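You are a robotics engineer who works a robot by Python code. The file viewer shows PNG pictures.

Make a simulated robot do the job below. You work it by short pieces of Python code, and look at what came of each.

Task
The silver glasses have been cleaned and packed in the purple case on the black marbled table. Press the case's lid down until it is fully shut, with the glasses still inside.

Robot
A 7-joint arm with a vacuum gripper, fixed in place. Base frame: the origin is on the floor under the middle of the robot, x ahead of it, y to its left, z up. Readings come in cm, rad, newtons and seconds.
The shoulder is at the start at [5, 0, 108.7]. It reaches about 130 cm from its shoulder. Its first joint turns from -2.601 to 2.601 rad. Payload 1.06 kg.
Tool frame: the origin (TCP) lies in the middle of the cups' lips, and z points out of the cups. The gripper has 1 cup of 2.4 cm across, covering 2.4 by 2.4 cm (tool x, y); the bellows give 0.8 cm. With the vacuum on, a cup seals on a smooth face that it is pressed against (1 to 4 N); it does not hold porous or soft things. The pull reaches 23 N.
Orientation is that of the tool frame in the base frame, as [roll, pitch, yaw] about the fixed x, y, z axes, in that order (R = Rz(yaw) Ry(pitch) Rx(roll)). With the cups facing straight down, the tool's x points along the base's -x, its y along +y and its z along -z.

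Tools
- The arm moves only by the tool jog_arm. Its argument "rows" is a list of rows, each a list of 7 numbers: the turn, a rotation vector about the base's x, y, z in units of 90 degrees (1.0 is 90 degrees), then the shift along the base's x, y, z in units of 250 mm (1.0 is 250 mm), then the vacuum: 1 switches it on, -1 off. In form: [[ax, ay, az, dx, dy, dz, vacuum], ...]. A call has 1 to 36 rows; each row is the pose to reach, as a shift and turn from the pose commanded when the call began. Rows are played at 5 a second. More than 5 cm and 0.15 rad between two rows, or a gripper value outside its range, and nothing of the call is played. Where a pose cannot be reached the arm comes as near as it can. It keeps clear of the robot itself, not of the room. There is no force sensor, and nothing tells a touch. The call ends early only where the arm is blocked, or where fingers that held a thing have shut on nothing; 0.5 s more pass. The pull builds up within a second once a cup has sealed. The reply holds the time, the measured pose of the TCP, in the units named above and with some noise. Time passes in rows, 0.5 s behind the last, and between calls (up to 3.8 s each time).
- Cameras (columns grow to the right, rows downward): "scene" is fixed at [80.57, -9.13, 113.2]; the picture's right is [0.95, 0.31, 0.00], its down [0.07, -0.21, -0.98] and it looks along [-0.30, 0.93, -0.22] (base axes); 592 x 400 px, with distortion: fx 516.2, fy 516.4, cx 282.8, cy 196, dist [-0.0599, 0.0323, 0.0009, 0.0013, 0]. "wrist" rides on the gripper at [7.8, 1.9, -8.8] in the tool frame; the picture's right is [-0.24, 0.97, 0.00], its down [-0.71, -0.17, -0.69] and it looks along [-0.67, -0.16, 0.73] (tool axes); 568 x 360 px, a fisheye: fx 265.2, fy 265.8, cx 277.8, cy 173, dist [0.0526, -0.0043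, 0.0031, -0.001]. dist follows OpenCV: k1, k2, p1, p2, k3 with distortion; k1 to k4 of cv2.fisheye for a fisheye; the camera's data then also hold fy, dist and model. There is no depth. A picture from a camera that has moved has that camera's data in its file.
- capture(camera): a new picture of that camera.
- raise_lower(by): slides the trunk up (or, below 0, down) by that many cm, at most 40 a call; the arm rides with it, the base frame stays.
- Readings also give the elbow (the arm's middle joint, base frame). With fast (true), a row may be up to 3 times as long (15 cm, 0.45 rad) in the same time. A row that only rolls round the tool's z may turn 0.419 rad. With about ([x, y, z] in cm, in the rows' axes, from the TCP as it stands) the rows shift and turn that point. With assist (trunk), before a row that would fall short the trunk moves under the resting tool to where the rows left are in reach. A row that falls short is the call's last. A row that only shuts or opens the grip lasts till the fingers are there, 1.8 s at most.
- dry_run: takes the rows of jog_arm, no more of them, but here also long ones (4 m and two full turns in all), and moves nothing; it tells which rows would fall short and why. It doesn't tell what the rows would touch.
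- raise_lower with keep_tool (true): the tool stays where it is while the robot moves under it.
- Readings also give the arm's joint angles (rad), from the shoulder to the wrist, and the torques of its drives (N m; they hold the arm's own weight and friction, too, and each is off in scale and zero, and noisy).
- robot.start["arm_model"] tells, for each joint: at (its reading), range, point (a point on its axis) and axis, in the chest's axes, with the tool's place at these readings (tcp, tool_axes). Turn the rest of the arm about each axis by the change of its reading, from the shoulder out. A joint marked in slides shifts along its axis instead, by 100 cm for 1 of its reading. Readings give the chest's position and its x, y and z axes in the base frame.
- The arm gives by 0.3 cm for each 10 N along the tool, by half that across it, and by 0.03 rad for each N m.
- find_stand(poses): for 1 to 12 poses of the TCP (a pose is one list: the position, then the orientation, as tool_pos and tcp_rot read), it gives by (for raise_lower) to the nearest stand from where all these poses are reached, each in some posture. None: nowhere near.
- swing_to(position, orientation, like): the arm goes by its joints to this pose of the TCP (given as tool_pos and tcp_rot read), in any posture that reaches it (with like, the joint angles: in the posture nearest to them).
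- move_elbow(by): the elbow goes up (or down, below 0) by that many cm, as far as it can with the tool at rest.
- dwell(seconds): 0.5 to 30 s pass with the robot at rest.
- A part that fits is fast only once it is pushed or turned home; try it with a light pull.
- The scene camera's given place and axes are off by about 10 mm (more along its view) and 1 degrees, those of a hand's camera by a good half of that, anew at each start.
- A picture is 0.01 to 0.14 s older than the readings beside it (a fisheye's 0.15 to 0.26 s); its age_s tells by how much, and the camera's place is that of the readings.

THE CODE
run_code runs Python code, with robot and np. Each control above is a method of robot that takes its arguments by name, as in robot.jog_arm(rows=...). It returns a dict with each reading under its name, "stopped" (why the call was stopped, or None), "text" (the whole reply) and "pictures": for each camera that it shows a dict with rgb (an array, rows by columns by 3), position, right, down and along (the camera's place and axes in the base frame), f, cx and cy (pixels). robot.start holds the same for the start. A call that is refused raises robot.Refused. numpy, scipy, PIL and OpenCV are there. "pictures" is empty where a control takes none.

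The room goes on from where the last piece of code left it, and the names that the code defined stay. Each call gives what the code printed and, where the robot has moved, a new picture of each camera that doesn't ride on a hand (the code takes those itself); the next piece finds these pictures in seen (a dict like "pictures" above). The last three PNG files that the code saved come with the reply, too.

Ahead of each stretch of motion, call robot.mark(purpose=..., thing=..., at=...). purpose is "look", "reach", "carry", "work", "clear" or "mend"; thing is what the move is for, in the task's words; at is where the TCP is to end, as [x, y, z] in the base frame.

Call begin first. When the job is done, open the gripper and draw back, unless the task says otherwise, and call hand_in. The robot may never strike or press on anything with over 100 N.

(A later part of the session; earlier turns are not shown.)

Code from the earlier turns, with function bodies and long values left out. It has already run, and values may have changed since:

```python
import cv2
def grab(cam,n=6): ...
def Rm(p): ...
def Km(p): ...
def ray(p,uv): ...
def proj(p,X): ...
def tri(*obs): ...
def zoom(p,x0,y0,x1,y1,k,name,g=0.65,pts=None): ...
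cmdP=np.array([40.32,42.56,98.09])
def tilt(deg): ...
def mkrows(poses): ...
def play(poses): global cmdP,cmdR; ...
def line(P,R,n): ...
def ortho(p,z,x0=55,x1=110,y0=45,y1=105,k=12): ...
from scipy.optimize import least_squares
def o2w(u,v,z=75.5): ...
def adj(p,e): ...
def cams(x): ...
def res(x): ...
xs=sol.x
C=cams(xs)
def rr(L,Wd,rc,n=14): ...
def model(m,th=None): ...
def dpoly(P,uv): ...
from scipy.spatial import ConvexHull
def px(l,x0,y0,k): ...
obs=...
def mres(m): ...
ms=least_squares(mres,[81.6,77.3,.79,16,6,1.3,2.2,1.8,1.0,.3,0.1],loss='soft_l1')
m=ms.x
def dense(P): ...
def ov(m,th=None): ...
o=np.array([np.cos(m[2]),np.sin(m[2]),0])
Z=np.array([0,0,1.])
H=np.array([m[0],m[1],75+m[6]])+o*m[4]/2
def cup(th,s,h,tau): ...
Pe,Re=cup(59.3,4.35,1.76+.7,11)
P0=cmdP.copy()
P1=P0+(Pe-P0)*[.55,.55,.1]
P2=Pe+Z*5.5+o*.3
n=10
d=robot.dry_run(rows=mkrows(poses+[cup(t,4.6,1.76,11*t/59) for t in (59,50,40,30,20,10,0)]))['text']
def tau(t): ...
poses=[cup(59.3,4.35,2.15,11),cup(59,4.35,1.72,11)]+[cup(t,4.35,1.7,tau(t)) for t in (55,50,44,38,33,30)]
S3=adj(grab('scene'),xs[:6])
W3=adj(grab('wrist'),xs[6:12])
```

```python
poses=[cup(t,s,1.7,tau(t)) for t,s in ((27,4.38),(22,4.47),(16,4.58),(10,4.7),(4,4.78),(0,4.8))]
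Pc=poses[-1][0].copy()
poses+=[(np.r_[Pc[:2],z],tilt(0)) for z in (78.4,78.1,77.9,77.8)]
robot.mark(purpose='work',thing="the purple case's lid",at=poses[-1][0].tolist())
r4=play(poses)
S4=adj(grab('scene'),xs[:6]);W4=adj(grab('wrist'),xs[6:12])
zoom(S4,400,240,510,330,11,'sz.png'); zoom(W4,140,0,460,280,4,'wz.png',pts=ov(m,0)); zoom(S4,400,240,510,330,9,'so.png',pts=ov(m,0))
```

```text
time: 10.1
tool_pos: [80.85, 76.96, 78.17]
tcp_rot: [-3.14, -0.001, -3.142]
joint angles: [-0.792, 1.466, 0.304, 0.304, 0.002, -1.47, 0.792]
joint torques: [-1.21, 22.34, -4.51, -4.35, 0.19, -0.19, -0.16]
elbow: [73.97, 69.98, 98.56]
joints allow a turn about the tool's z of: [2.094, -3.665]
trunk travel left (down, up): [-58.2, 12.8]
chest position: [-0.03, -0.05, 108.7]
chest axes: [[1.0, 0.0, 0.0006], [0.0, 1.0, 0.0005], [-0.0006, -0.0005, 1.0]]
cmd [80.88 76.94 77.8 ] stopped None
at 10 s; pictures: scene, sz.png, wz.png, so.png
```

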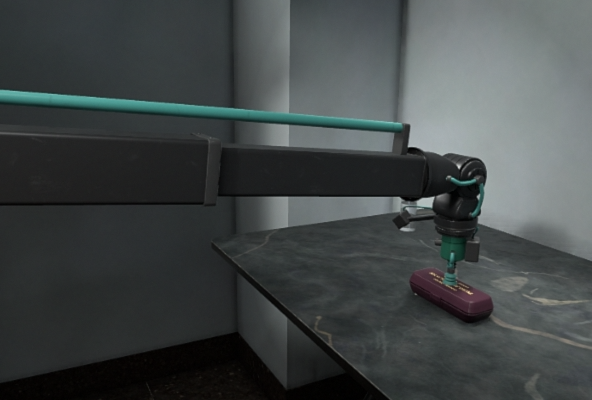

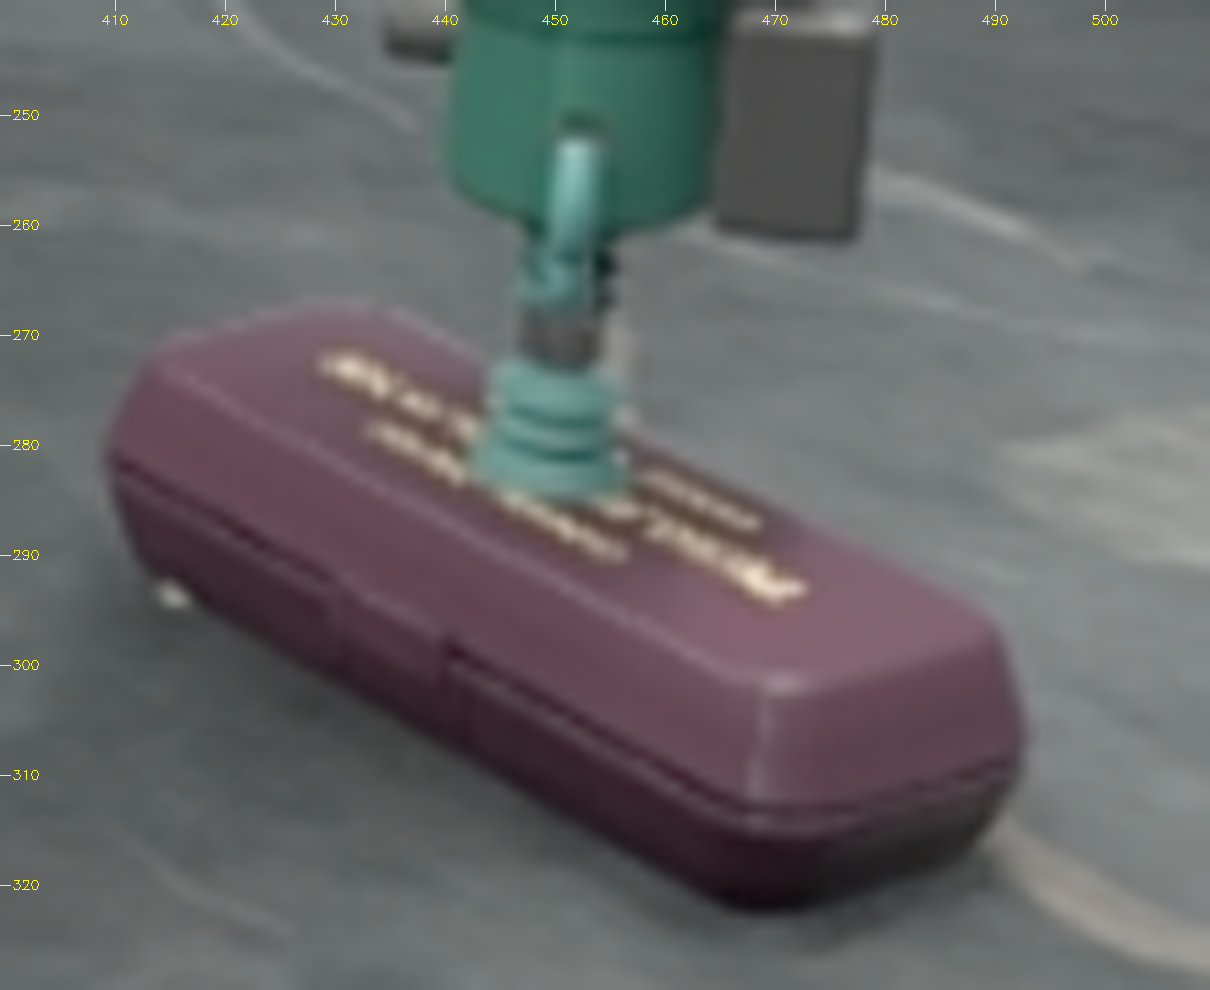

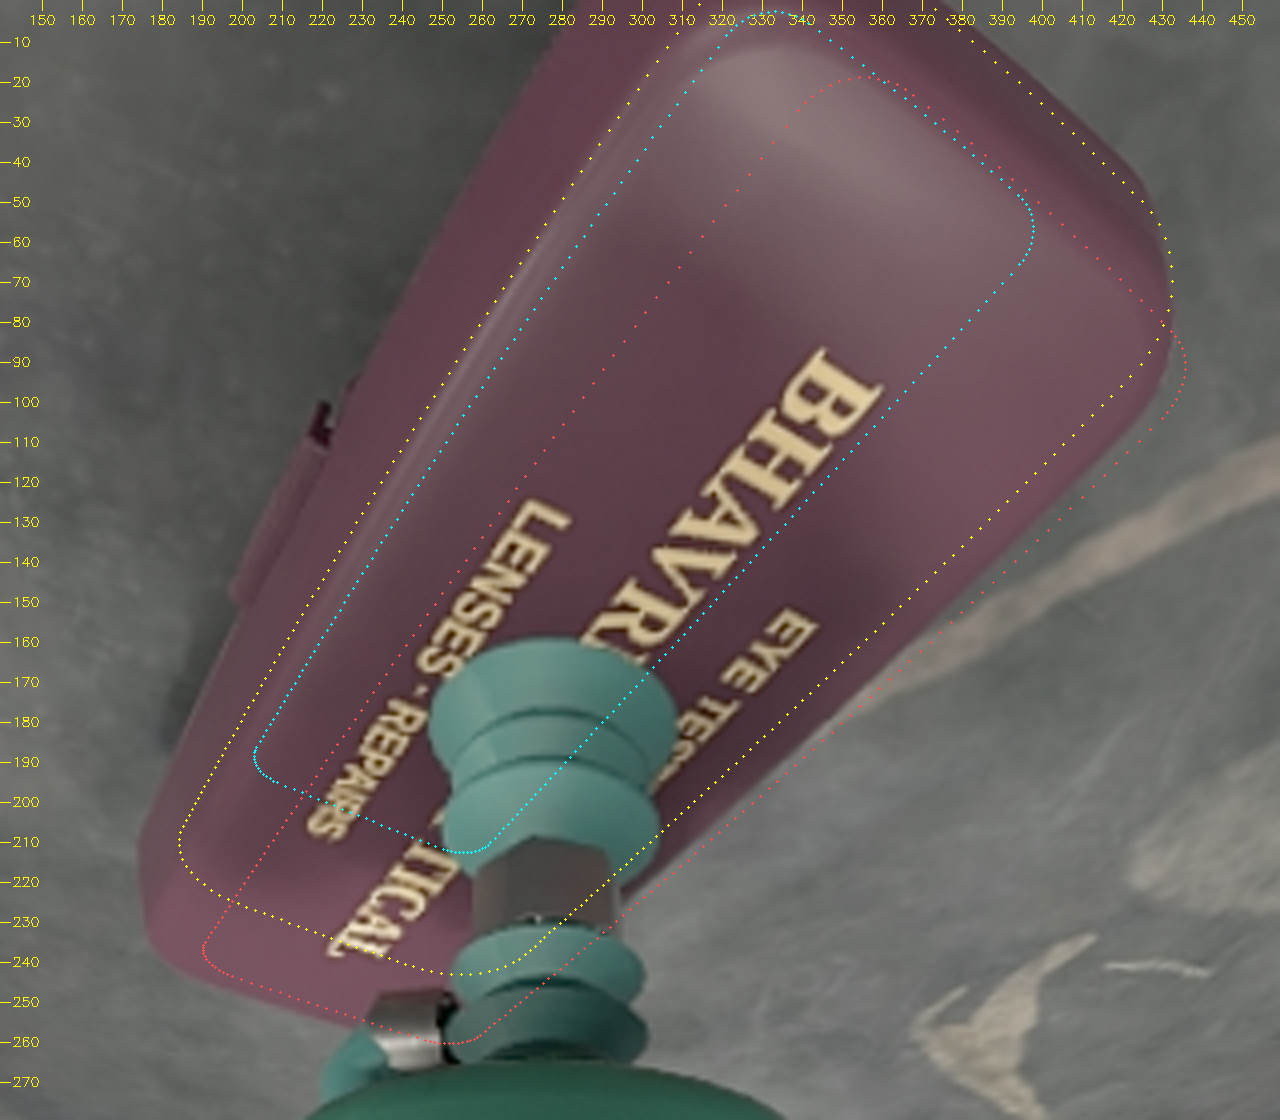

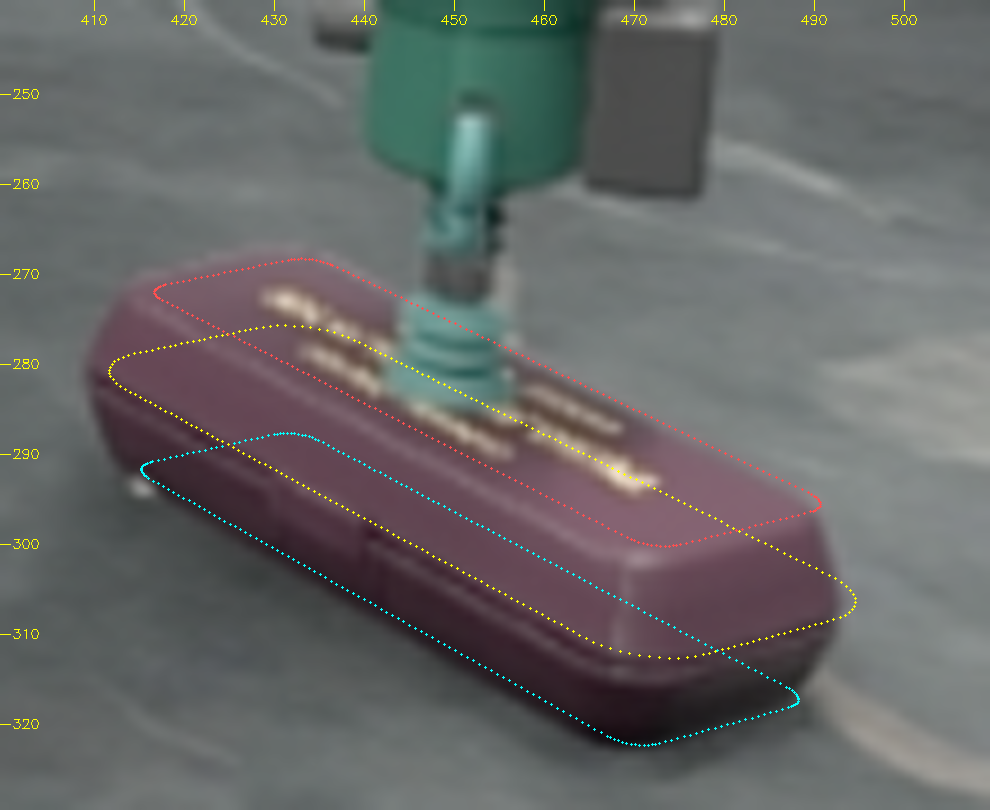

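```python
S4=adj(grab('scene',16),xs[:6])
zoom(S4,420,285,500,328,18,'sz.png',g=.5)
def seam(p):
    g=p['rgb'].mean(2)
    for x,y0 in ((415,279),(424,284),(446,295),(456,301),(470,307),(476,307),(482,306),(488,305)): print(x,y0,g[y0:y0+12,x].round(0).astype(int))
seam(S4)
rs=[robot.capture(camera='wrist') for i in range(8)]
print([r.get('tool_pos') for r in rs],[r.get('joint torques') for r in rs][:3])
```

```text
415 279 [49 49 49 50 46 30 34 35 26 24 24 22]
424 284 [49 48 48 49 47 28 31 36 25 22 22 20]
446 295 [47 46 46 46 46 45 32 29 37 25 18 18]
456 301 [49 48 48 49 50 44 27 33 34 22 19 19]
470 307 [54 51 52 53 53 50 30 35 32 14 10 10]
476 307 [42 41 42 42 41 39 26 37 24 18 14 11]
482 306 [42 42 42 42 42 34 32 30 24 21 15 13]
488 305 [42 43 43 43 36 27 38 28 26 21 18 27]
[None, None, None, None, None, None, None, None] [None, None, None]
at 10 s; pictures: sz.png
```

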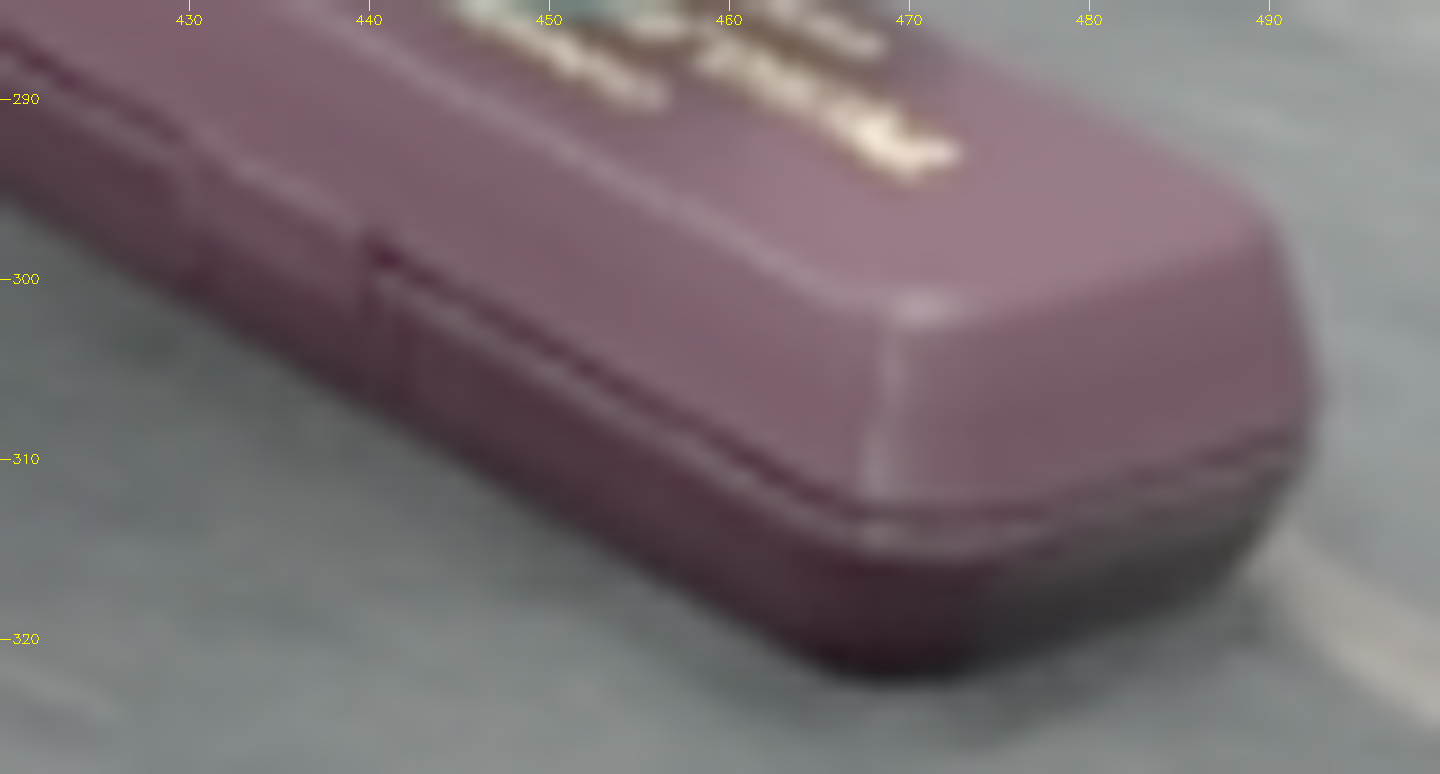

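```python
poses=[(np.r_[Pc[:2],z],tilt(0)) for z in (77.62,77.44,77.3)]
robot.mark(purpose='work',thing="the purple case's lid",at=poses[-1][0].tolist())
r5=play(poses)
S5=adj(grab('scene',16),xs[:6]);W5=adj(grab('wrist'),xs[6:12])
zoom(S5,420,285,500,328,18,'sz.png',g=.5); zoom(W5,140,0,460,280,4,'wz.png'); seam(S5)
```

```text
time: 10.9
tool_pos: [80.82, 76.94, 78.05]
tcp_rot: [-3.142, 0.001, -3.142]
joint angles: [-0.792, 1.466, 0.304, 0.304, 0.002, -1.466, 0.791]
joint torques: [-0.83, 15.07, -3.76, -2.67, 0.13, -0.05, -0.15]
elbow: [73.65, 69.94, 98.21]
joints allow a turn about the tool's z of: [2.094, -3.665]
trunk travel left (down, up): [-58.2, 12.8]
chest position: [-0.07, -0.09, 108.7]
chest axes: [[1.0, 0.0, 0.001], [0.0, 1.0, 0.0008], [-0.001, -0.0008, 1.0]]
cmd [80.88 76.94 77.3 ] stopped None
415 279 [50 49 50 51 48 34 33 38 28 24 24 22]
424 284 [48 48 48 49 47 29 32 36 26 22 20 20]
446 295 [47 46 46 46 46 45 31 27 36 25 18 18]
456 301 [49 48 49 49 51 45 26 33 36 22 19 18]
470 307 [55 52 52 53 53 51 31 37 34 14 10 10]
476 307 [43 41 42 42 42 40 26 37 25 18 14 11]
482 306 [42 42 43 42 41 34 32 30 24 21 15 12]
488 305 [42 43 43 44 37 27 38 27 26 21 18 28]
at 11 s; pictures: scene, sz.png, wz.png
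```

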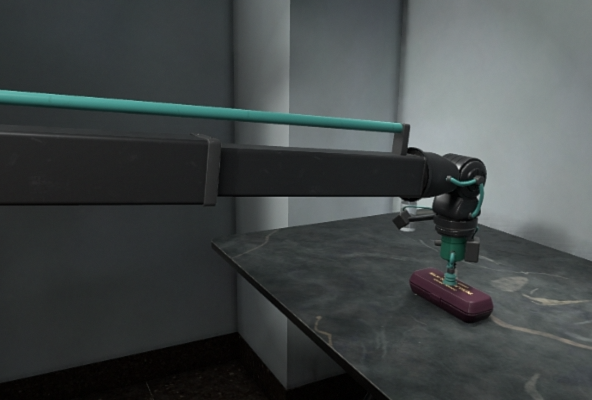

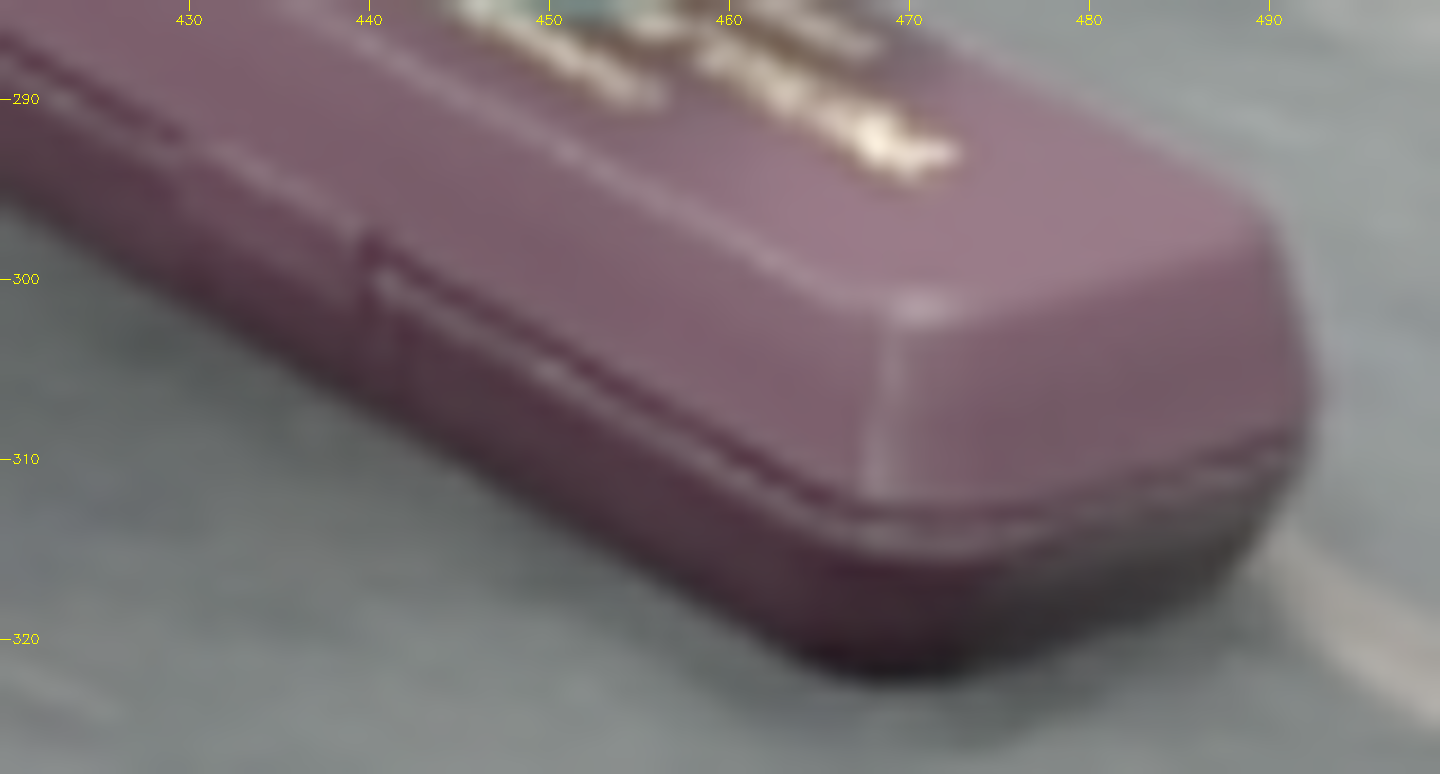

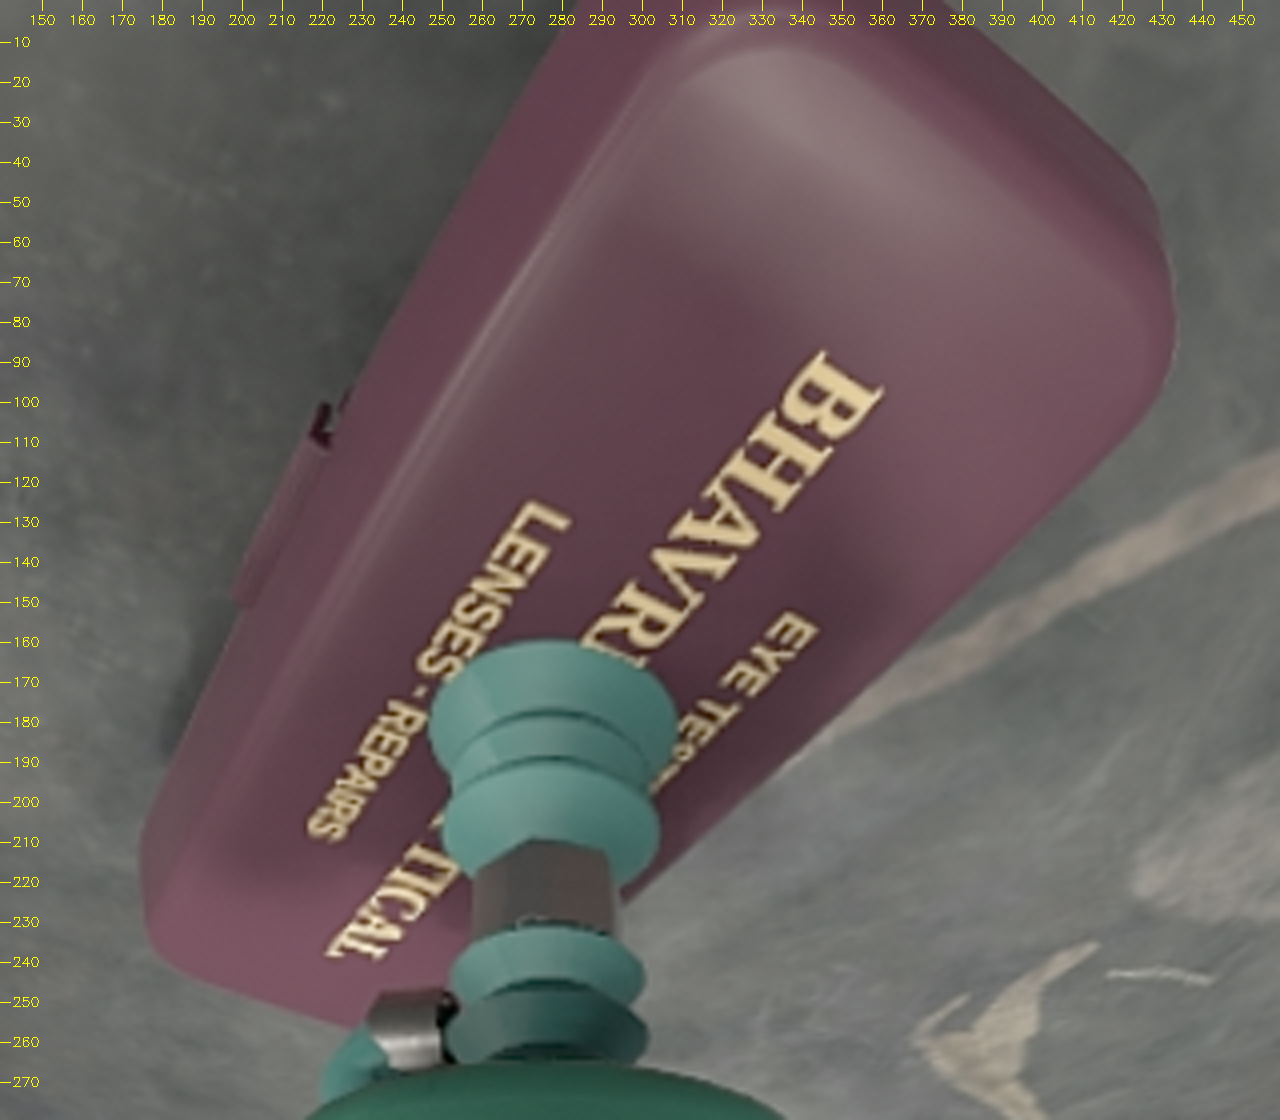

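```python
P0=cmdP.copy(); Pe=np.array([73.5,69.5,89.]); P1=P0+Z*7; P2=P0+Z*9-o*2
n=12; poses=[]
for t in np.arange(1,n+1)/n:
    a=t*t*(3-2*t); poses.append(((1-a)**3*P0+3*a*(1-a)**2*P1+3*a*a*(1-a)*P2+a**3*Pe,tilt(0)))
robot.mark(purpose='clear',thing="the purple case's lid",at=Pe.tolist())
r6=play(poses)
S6=adj(grab('scene',16),xs[:6]);W6=adj(grab('wrist',10),xs[6:12])
zoom(S6,400,260,500,330,14,'sz.png',g=.5); zoom(W6,270,30,470,230,7,'wz.png',g=.55); seam(S6)
```

```text
time: 13.6
tool_pos: [73.41, 69.47, 88.88]
tcp_rot: [-3.14, -0.001, 3.14]
joint angles: [-0.792, 1.567, 0.248, 0.248, 0.002, -1.569, 0.792]
joint torques: [-0.04, 29.84, -1.09, 1.04, 0.03, 0.0, -0.2]
elbow: [66.18, 62.72, 108.62]
joints allow a turn about the tool's z of: [2.094, -3.665]
trunk travel left (down, up): [-58.2, 12.8]
chest position: [0.02, 0.0, 108.69]
chest axes: [[1.0, 0.0, 0.0001], [0.0, 1.0, -0.0001], [-0.0001, 0.0001, 1.0]]
cmd [73.5 69.5 89. ] stopped None
415 279 [50 50 51 51 44 31 41 36 27 25 23 22]
424 284 [52 52 52 53 45 26 38 34 26 22 22 22]
446 295 [53 51 50 50 51 49 34 32 41 26 19 19]
456 301 [49 48 49 49 50 44 26 36 36 23 20 20]
470 307 [50 47 48 49 50 49 30 35 33 14 10 10]
476 307 [42 41 41 42 41 39 26 28 22 17 14 12]
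482 306 [42 41 42 41 41 33 30 29 23 21 15 13]
488 305 [42 43 43 43 38 26 37 27 26 21 18 29]
at 14 s; pictures: scene, sz.png, wz.png
```

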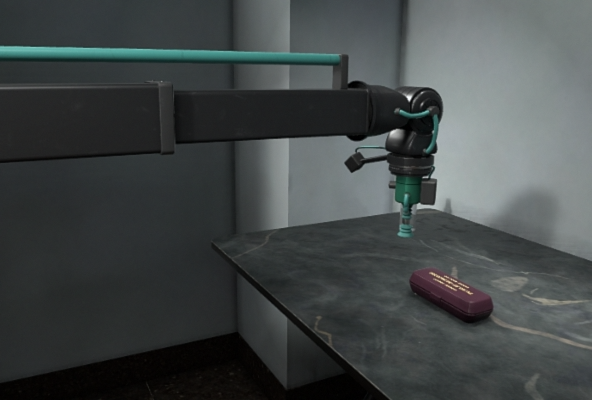

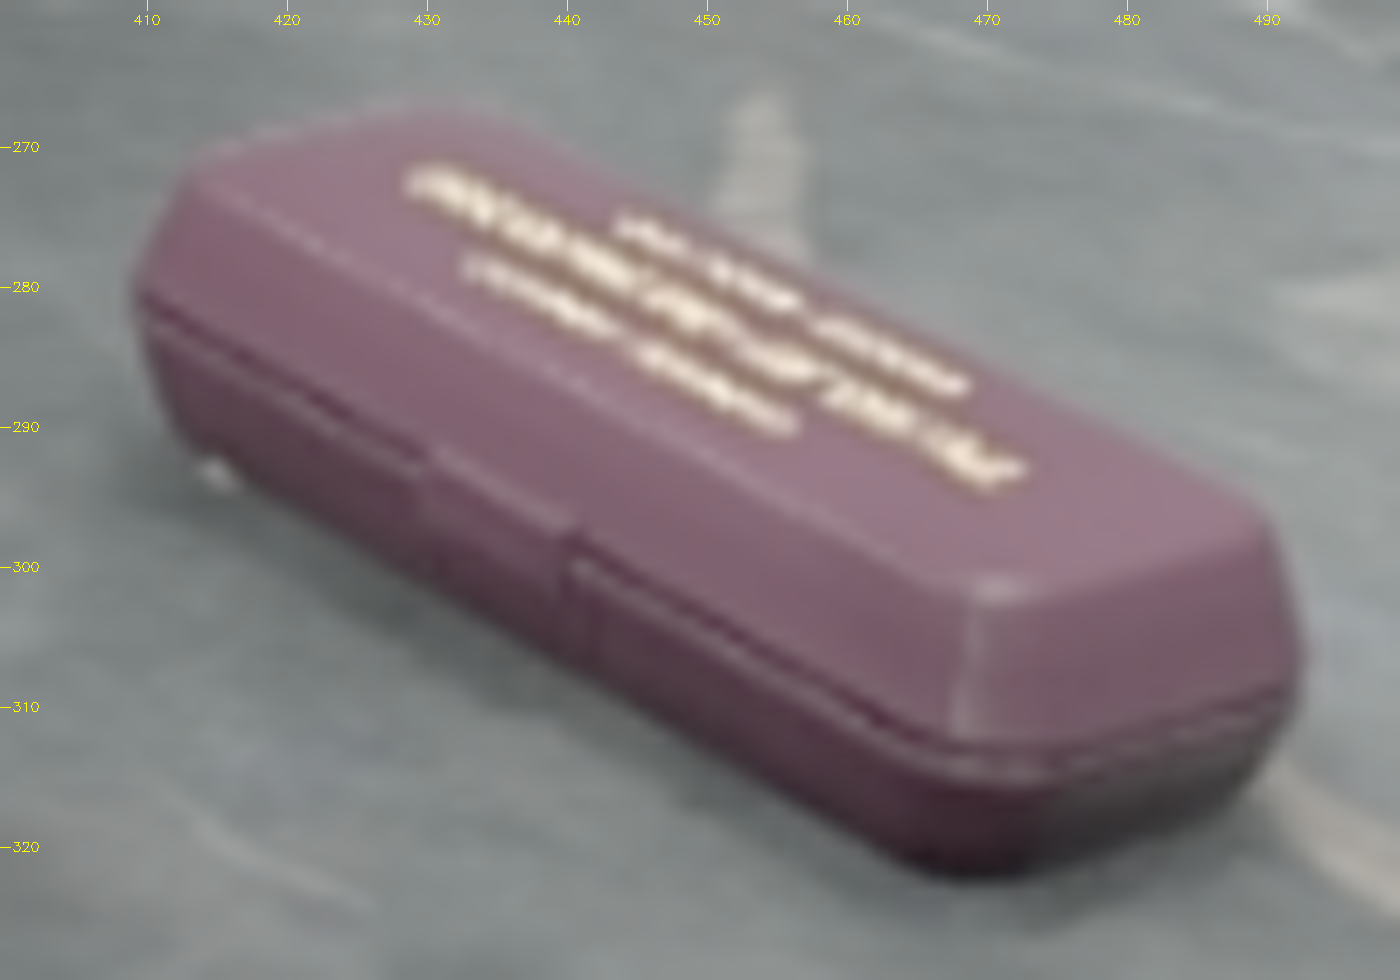

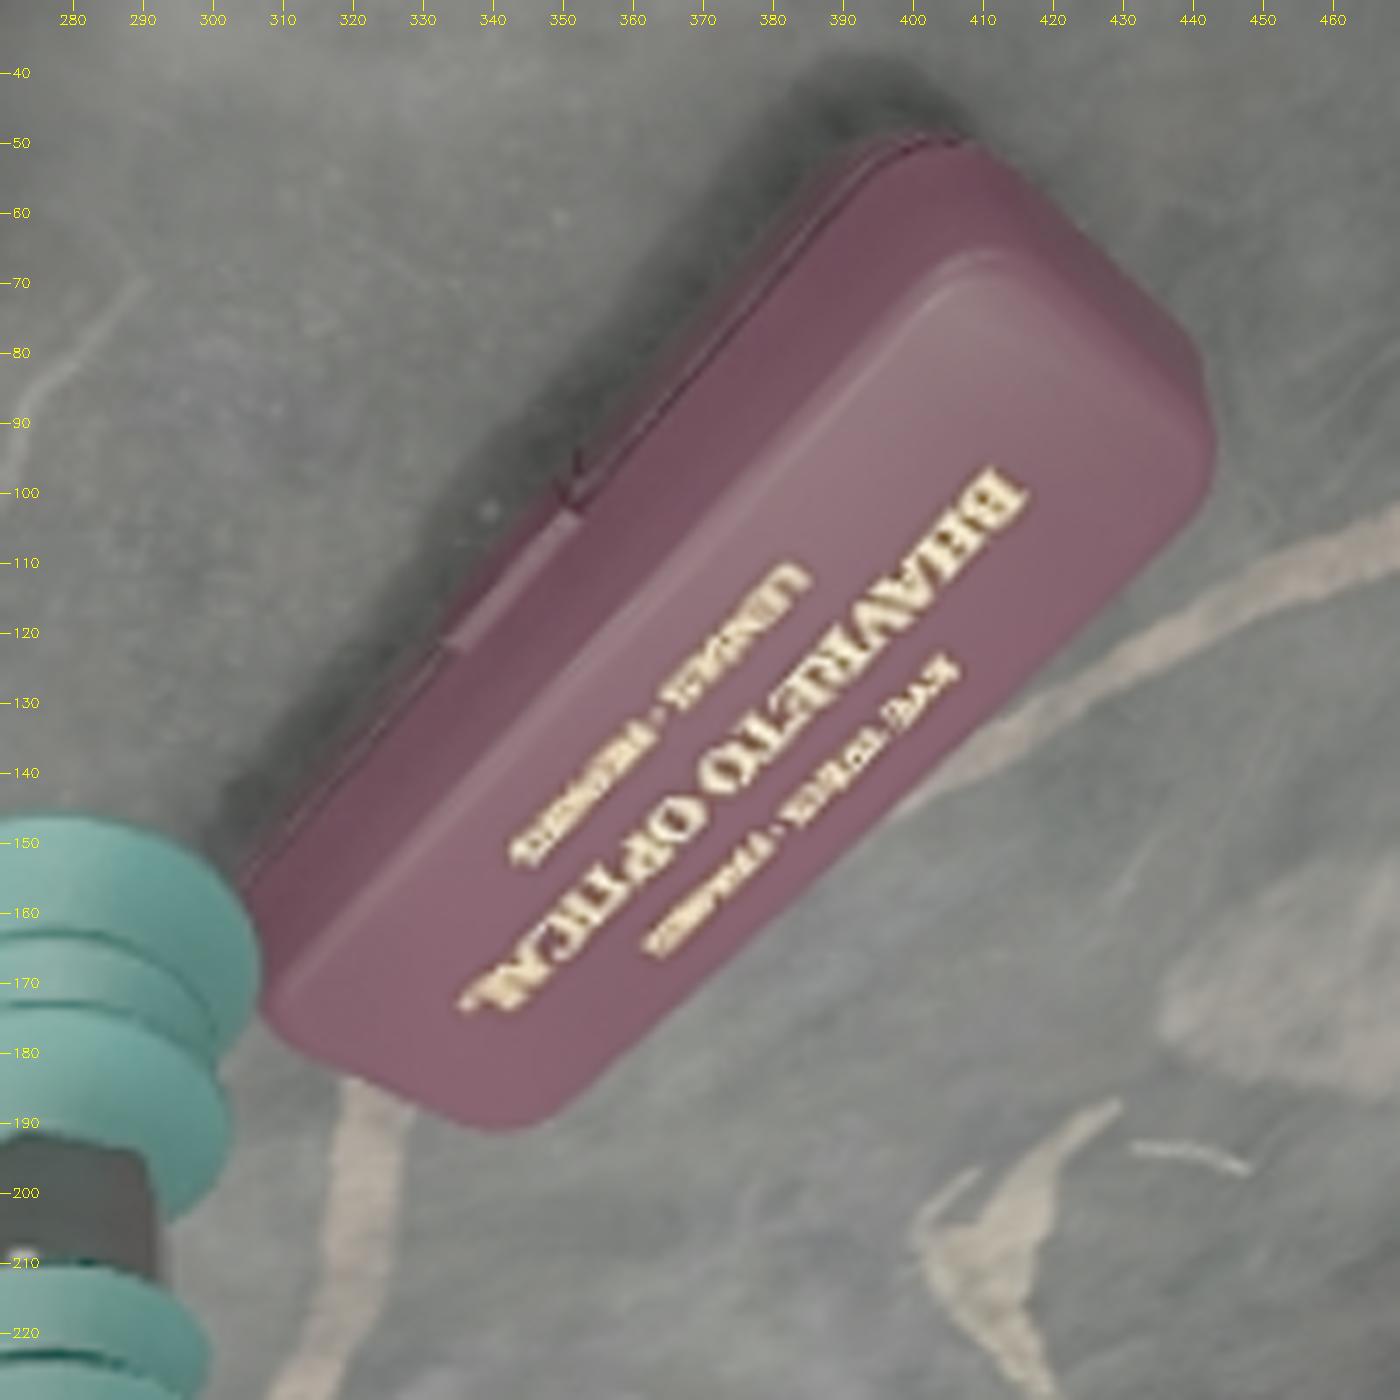

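Request:
hand_in()

```text
Handed in.
```

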